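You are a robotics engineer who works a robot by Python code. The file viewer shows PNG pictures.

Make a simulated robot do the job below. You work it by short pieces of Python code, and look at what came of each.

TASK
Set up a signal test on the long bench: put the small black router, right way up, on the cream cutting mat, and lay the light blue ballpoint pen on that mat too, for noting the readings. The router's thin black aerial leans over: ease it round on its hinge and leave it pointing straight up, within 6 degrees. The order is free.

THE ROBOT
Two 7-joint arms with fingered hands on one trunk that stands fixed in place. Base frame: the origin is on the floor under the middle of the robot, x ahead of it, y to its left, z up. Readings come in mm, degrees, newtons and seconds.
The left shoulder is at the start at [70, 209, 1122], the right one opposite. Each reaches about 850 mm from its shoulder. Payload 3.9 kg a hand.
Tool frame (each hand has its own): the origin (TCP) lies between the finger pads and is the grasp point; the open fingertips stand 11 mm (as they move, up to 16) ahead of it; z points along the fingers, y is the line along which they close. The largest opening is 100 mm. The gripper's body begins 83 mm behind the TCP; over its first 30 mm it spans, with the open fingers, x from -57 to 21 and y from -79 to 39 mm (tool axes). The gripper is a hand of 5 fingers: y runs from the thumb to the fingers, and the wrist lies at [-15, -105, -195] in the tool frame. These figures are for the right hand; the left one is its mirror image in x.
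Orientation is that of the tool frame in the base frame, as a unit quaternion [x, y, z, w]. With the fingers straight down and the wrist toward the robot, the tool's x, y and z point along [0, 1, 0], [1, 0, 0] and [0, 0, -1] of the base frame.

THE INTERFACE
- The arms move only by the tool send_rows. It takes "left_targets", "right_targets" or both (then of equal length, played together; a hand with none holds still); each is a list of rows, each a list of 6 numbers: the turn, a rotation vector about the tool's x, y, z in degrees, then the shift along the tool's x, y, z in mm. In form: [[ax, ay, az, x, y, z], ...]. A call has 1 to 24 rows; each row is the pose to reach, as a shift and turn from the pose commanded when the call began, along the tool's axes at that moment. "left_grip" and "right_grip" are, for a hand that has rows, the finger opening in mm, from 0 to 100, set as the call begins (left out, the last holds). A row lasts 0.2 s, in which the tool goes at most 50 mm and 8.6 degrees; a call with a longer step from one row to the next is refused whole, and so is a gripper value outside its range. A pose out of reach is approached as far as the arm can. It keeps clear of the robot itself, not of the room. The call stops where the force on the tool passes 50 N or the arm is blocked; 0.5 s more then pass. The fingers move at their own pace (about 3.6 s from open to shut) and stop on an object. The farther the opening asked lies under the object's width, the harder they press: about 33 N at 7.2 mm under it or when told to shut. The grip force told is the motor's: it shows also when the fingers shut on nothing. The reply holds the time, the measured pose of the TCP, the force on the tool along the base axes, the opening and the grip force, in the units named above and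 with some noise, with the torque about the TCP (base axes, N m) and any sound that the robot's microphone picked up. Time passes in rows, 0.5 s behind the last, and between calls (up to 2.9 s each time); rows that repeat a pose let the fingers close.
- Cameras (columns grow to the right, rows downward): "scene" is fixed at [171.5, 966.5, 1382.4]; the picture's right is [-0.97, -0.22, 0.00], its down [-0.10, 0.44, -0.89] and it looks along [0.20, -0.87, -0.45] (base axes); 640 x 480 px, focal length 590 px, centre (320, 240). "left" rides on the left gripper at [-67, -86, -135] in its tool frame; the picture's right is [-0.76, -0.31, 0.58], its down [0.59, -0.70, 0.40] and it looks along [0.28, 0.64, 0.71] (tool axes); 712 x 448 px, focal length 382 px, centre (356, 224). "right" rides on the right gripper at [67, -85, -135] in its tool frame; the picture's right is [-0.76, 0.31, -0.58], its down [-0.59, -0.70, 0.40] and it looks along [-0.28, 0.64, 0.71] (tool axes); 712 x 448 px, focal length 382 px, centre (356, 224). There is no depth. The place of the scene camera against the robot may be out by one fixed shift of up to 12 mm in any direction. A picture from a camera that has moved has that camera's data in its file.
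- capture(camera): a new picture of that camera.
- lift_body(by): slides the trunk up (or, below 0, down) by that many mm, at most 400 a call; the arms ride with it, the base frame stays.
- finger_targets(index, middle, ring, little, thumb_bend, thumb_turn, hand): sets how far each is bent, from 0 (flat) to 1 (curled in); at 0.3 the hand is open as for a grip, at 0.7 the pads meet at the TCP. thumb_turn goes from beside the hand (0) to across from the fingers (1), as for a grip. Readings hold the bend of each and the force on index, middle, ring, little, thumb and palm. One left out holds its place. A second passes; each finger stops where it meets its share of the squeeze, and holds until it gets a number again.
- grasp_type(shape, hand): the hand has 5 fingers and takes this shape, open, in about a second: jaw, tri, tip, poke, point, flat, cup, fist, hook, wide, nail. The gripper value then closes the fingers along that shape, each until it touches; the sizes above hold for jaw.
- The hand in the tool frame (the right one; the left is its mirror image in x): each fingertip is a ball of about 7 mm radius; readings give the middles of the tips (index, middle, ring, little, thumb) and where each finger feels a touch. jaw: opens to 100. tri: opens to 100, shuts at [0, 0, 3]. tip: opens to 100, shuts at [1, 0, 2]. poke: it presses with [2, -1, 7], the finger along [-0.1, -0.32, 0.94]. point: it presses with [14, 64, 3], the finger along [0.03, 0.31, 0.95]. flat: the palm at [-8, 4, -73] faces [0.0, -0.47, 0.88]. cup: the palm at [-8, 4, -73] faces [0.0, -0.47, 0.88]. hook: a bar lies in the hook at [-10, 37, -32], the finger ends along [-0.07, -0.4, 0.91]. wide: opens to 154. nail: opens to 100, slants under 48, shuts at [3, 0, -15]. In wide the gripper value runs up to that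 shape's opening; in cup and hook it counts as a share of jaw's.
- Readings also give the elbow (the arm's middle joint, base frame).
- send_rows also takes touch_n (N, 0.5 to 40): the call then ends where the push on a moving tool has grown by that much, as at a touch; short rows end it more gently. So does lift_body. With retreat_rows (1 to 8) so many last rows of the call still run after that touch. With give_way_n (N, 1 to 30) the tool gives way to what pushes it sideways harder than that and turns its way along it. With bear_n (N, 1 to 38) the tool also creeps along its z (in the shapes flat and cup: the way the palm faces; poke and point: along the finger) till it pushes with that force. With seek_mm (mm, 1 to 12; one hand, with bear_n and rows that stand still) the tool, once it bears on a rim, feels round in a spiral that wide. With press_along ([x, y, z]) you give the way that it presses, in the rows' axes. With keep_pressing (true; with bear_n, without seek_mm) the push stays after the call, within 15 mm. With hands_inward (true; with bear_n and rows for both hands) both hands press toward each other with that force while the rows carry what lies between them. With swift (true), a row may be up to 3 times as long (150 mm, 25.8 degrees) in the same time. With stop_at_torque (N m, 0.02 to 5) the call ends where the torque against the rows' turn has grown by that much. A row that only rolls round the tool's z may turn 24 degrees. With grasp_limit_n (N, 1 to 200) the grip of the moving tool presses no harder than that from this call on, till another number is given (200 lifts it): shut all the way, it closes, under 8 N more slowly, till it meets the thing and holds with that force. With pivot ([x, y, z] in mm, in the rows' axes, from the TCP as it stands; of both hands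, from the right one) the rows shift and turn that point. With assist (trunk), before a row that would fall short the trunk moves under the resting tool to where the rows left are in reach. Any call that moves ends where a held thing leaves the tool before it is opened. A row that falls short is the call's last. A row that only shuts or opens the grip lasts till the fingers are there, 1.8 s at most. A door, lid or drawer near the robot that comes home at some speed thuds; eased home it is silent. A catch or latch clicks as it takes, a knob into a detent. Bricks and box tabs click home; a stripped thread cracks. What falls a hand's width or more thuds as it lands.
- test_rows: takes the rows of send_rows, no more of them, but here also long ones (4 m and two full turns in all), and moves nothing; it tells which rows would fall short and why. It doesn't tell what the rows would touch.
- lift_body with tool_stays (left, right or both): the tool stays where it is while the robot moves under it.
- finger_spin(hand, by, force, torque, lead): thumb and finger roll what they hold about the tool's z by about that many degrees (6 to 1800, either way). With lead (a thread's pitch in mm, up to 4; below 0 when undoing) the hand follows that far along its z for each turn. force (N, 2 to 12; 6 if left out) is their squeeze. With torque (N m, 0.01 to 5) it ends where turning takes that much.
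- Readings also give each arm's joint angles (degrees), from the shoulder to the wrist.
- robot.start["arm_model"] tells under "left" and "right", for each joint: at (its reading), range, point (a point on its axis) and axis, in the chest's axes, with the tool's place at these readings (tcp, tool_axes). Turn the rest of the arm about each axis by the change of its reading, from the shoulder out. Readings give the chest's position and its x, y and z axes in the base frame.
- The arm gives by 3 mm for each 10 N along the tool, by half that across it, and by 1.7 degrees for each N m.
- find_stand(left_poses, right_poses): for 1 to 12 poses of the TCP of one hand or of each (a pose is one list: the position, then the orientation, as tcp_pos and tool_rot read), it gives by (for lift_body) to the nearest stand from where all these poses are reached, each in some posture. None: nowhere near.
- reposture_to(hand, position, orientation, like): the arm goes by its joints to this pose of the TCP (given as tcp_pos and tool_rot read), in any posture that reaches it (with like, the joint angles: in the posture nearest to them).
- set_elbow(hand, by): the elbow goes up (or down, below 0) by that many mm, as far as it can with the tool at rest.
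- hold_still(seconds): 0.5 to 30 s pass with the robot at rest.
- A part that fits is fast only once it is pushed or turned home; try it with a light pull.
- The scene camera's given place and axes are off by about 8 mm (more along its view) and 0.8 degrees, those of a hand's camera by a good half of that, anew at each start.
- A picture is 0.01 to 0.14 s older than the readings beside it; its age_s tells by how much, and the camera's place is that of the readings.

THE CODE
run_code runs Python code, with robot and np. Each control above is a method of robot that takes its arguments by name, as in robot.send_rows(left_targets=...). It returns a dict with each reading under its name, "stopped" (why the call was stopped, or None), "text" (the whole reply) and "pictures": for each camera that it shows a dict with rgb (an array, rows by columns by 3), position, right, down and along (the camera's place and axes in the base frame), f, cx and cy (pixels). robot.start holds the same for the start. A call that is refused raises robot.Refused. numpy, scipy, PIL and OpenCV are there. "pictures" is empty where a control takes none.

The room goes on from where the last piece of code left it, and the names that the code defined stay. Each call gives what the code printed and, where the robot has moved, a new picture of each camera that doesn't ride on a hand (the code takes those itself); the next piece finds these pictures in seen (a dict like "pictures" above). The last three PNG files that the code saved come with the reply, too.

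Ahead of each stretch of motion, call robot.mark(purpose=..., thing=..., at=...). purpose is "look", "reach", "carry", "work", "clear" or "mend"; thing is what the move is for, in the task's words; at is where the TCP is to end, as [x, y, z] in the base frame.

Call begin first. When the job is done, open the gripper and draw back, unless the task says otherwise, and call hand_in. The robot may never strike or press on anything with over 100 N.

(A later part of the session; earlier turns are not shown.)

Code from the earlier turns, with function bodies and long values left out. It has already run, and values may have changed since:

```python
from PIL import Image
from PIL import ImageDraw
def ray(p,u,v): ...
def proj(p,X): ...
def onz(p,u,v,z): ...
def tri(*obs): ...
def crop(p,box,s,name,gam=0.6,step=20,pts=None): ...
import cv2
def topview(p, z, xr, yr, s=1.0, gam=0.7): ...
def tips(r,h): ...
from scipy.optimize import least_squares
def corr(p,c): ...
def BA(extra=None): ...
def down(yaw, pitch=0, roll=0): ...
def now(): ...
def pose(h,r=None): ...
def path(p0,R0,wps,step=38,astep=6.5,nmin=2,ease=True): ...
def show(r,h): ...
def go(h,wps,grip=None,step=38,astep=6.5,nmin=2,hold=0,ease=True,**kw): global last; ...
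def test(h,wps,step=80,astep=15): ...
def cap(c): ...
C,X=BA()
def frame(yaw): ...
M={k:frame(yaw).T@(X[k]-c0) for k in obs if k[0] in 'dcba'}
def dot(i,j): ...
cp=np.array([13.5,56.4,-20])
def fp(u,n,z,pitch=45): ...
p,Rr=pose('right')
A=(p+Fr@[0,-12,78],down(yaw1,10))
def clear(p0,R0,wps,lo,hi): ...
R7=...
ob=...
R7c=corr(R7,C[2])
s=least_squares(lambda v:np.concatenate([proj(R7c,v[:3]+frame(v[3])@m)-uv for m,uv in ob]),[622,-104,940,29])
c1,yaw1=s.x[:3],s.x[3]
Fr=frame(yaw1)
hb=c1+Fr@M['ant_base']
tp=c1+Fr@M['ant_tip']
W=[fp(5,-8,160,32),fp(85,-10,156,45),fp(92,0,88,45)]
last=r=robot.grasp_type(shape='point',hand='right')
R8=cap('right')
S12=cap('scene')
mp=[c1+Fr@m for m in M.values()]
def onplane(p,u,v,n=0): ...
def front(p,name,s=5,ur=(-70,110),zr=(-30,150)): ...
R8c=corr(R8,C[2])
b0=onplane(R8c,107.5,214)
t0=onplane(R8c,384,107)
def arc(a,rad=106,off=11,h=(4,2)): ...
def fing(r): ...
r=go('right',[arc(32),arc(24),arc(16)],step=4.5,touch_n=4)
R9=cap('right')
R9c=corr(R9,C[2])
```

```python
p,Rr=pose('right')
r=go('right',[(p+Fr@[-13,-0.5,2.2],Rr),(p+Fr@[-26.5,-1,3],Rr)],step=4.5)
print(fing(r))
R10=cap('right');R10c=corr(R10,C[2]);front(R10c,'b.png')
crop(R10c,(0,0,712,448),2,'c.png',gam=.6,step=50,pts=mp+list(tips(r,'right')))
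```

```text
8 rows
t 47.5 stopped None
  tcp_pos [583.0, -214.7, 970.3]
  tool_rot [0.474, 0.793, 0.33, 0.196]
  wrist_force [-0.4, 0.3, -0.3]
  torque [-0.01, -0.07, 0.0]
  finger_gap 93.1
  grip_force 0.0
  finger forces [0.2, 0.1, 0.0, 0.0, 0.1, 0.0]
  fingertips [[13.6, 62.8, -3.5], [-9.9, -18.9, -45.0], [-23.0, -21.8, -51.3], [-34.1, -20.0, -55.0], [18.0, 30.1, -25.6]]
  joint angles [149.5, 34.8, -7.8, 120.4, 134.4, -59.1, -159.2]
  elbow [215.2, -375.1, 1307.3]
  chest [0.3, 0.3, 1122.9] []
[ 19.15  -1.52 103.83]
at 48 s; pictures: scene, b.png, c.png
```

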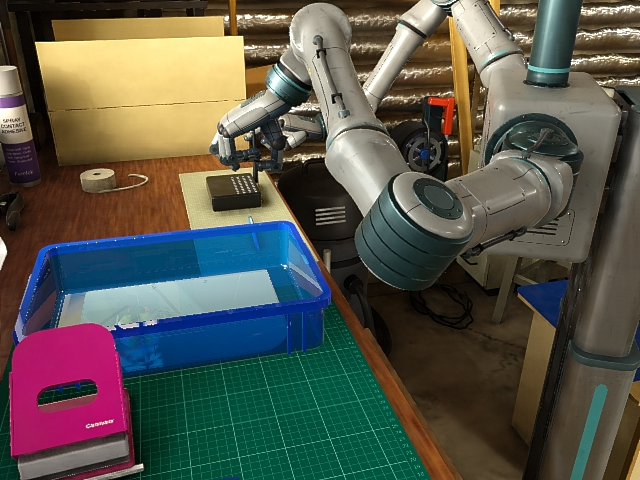

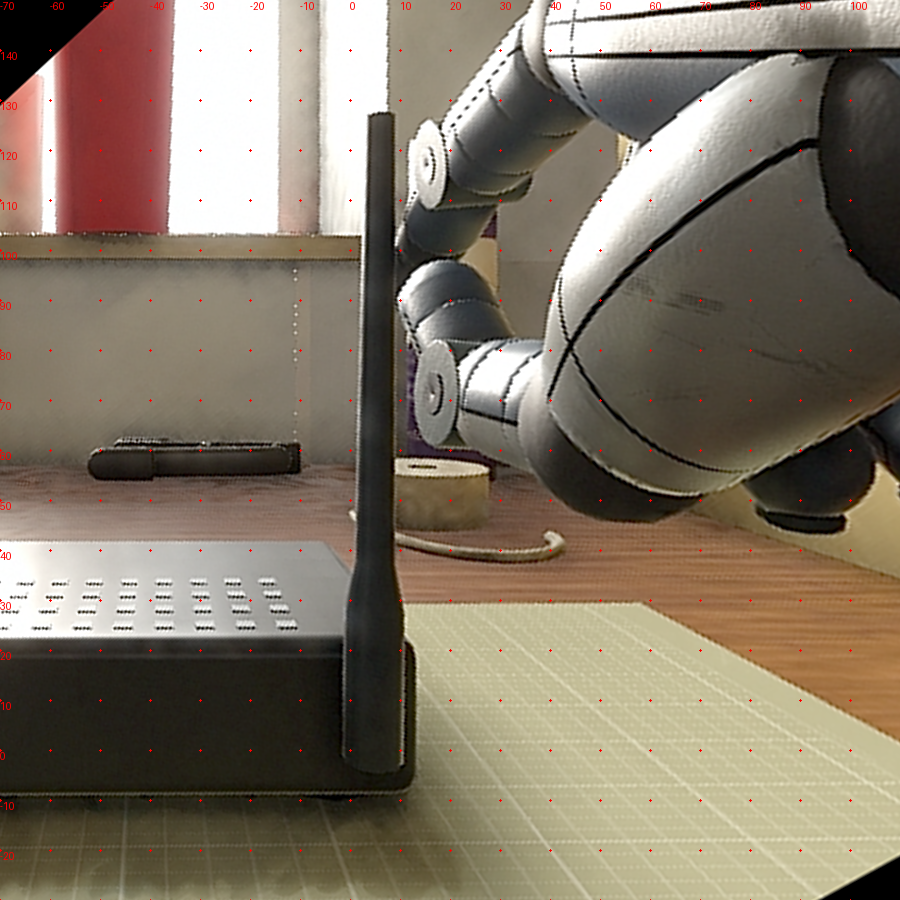

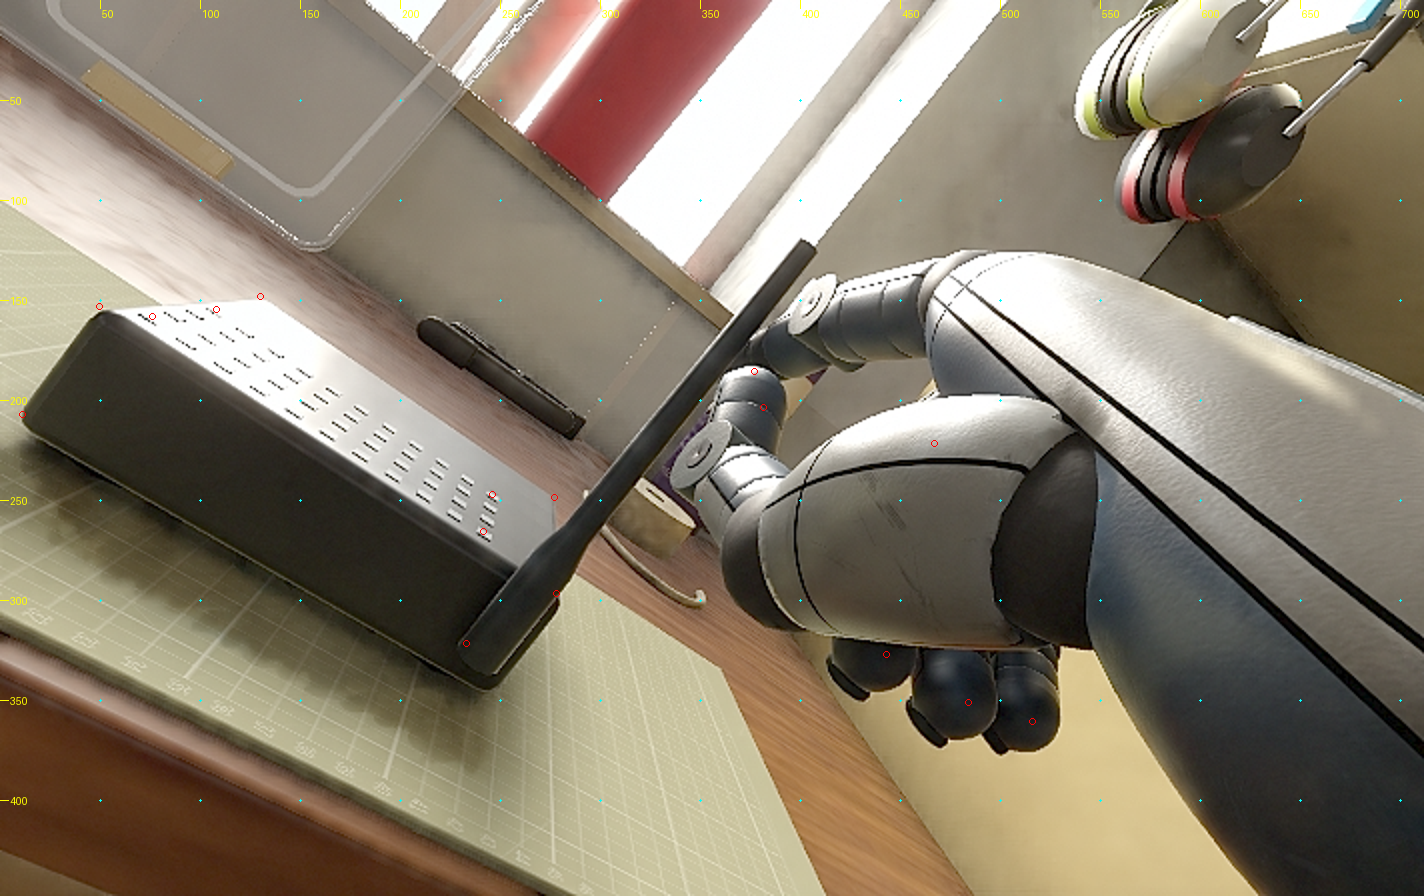

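```python
p,Rr=pose('right');E=p+Fr@[25,-130,70]
robot.mark(purpose='clear',thing="router's thin black aerial",at=E.round().tolist())
r=go('right',[(p+Fr@[15,-6,1],Rr),(E,down(yaw1,35))],step=26)
R11=cap('right');R11c=corr(R11,C[2]);front(R11c,'a.png',s=4,ur=(-150,80))
crop(R11c,(0,0,712,448),2,'b.png',gam=.7,step=50)
S13=cap('scene');L13=cap('left')
crop(corr(S13,C[0]),(160,90,340,240),6,'c.png',gam=.7,step=10,pts=[hb+Fr@[4,0,z] for z in (0,40,80,128)])
```

```text
9 rows
t 49.8 stopped None
  tcp_pos [481.3, -297.4, 1038.7]
  tool_rot [0.488, 0.82, 0.257, 0.155]
  wrist_force [0.1, 1.1, -0.3]
  torque [-0.01, 0.01, 0.0]
  finger_gap 93.1
  grip_force 0.1
  finger forces [0.0, 0.0, 0.0, 0.0, 0.1, 0.1]
  fingertips [[13.6, 62.8, -3.5], [-9.9, -18.9, -45.0], [-23.0, -21.8, -51.3], [-34.1, -20.0, -55.0], [18.0, 30.1, -25.6]]
  joint angles [169.8, 8.0, -38.1, 131.6, 118.2, -73.3, -122.5]
  elbow [141.0, -266.5, 1394.7]
  chest [0.2, 0.2, 1122.8] []
at 50 s; pictures: scene, a.png, b.png, c.png
```

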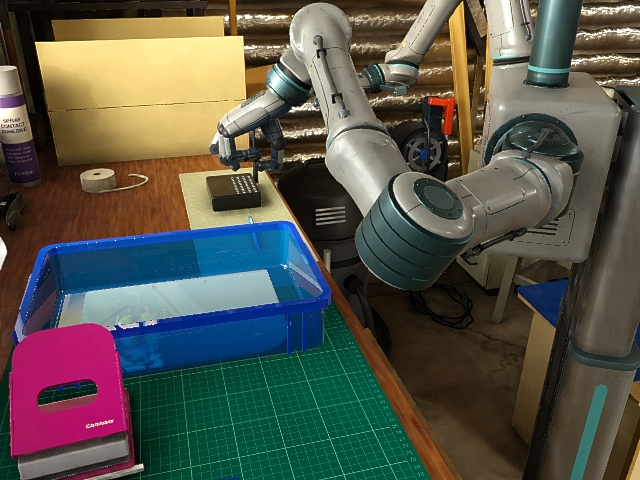

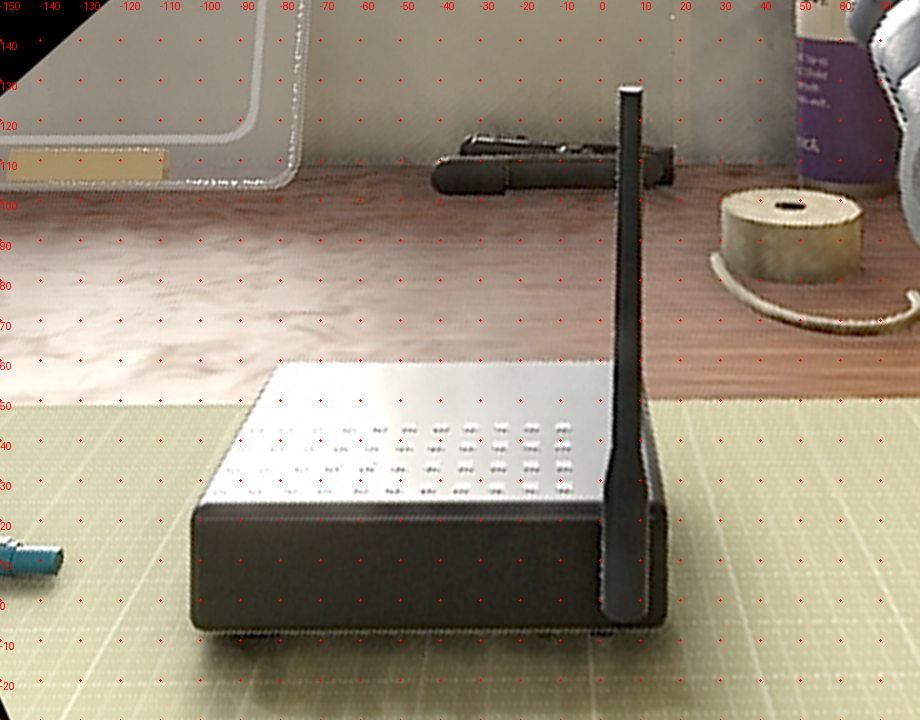

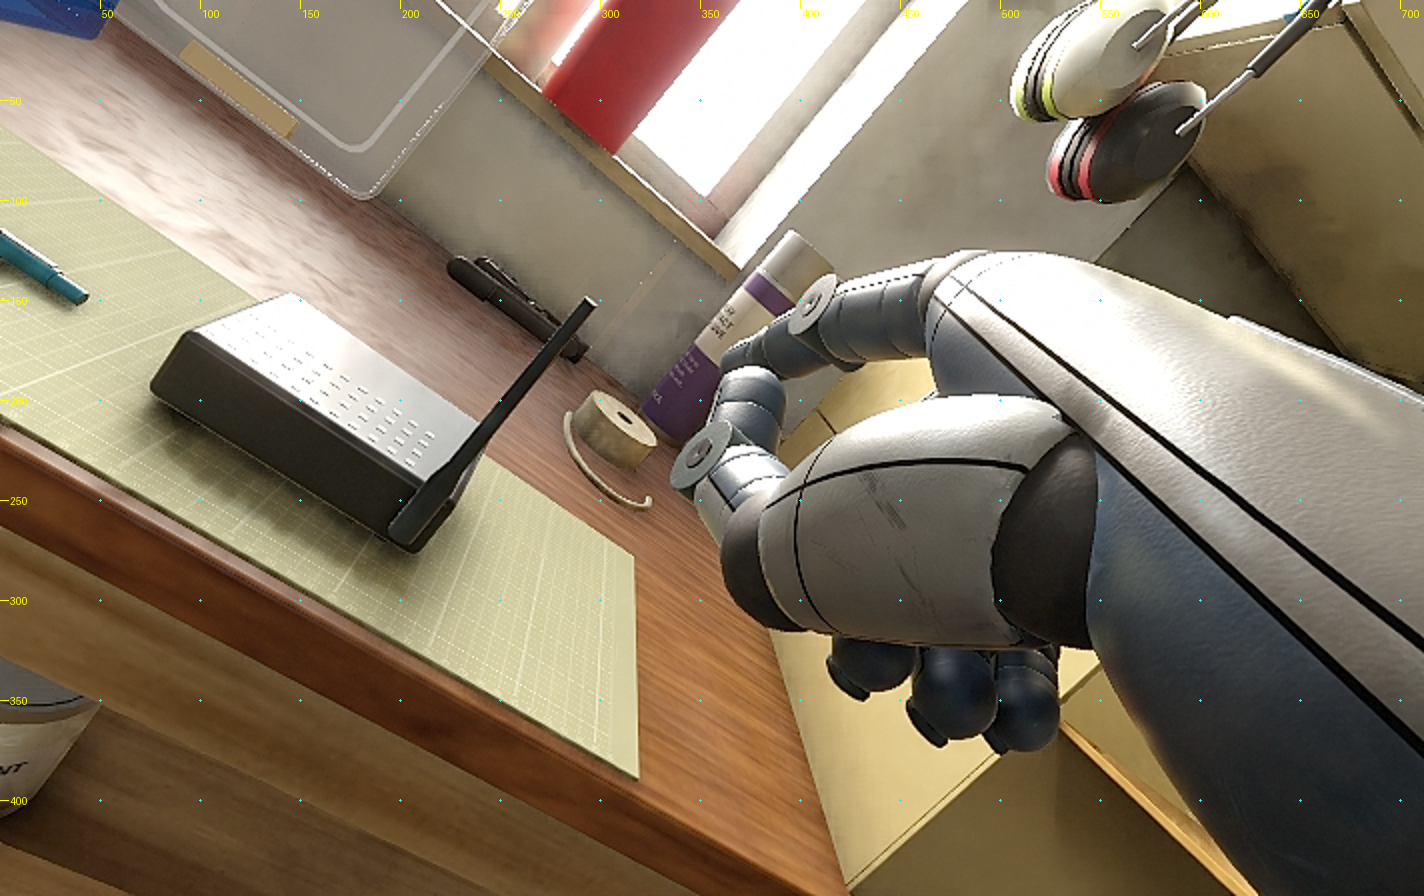

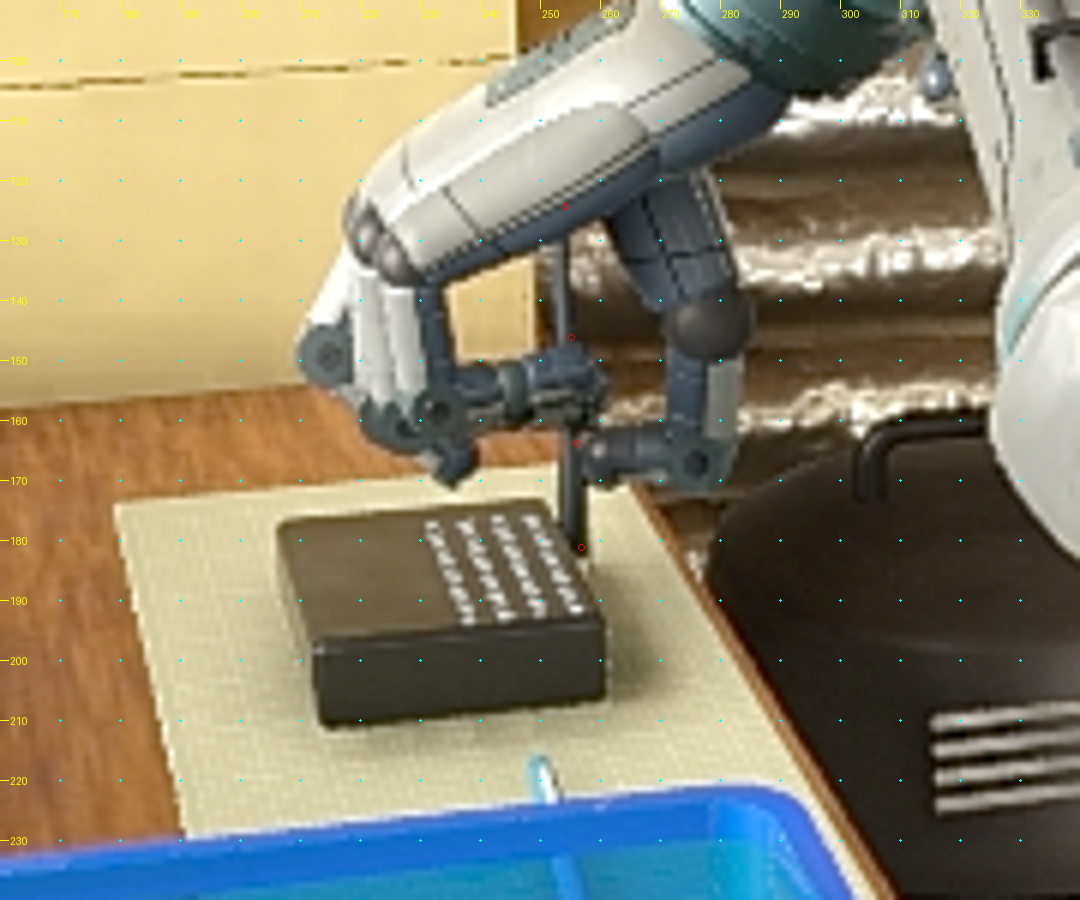

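Request:
hand_in()

```text
Handed in.
```

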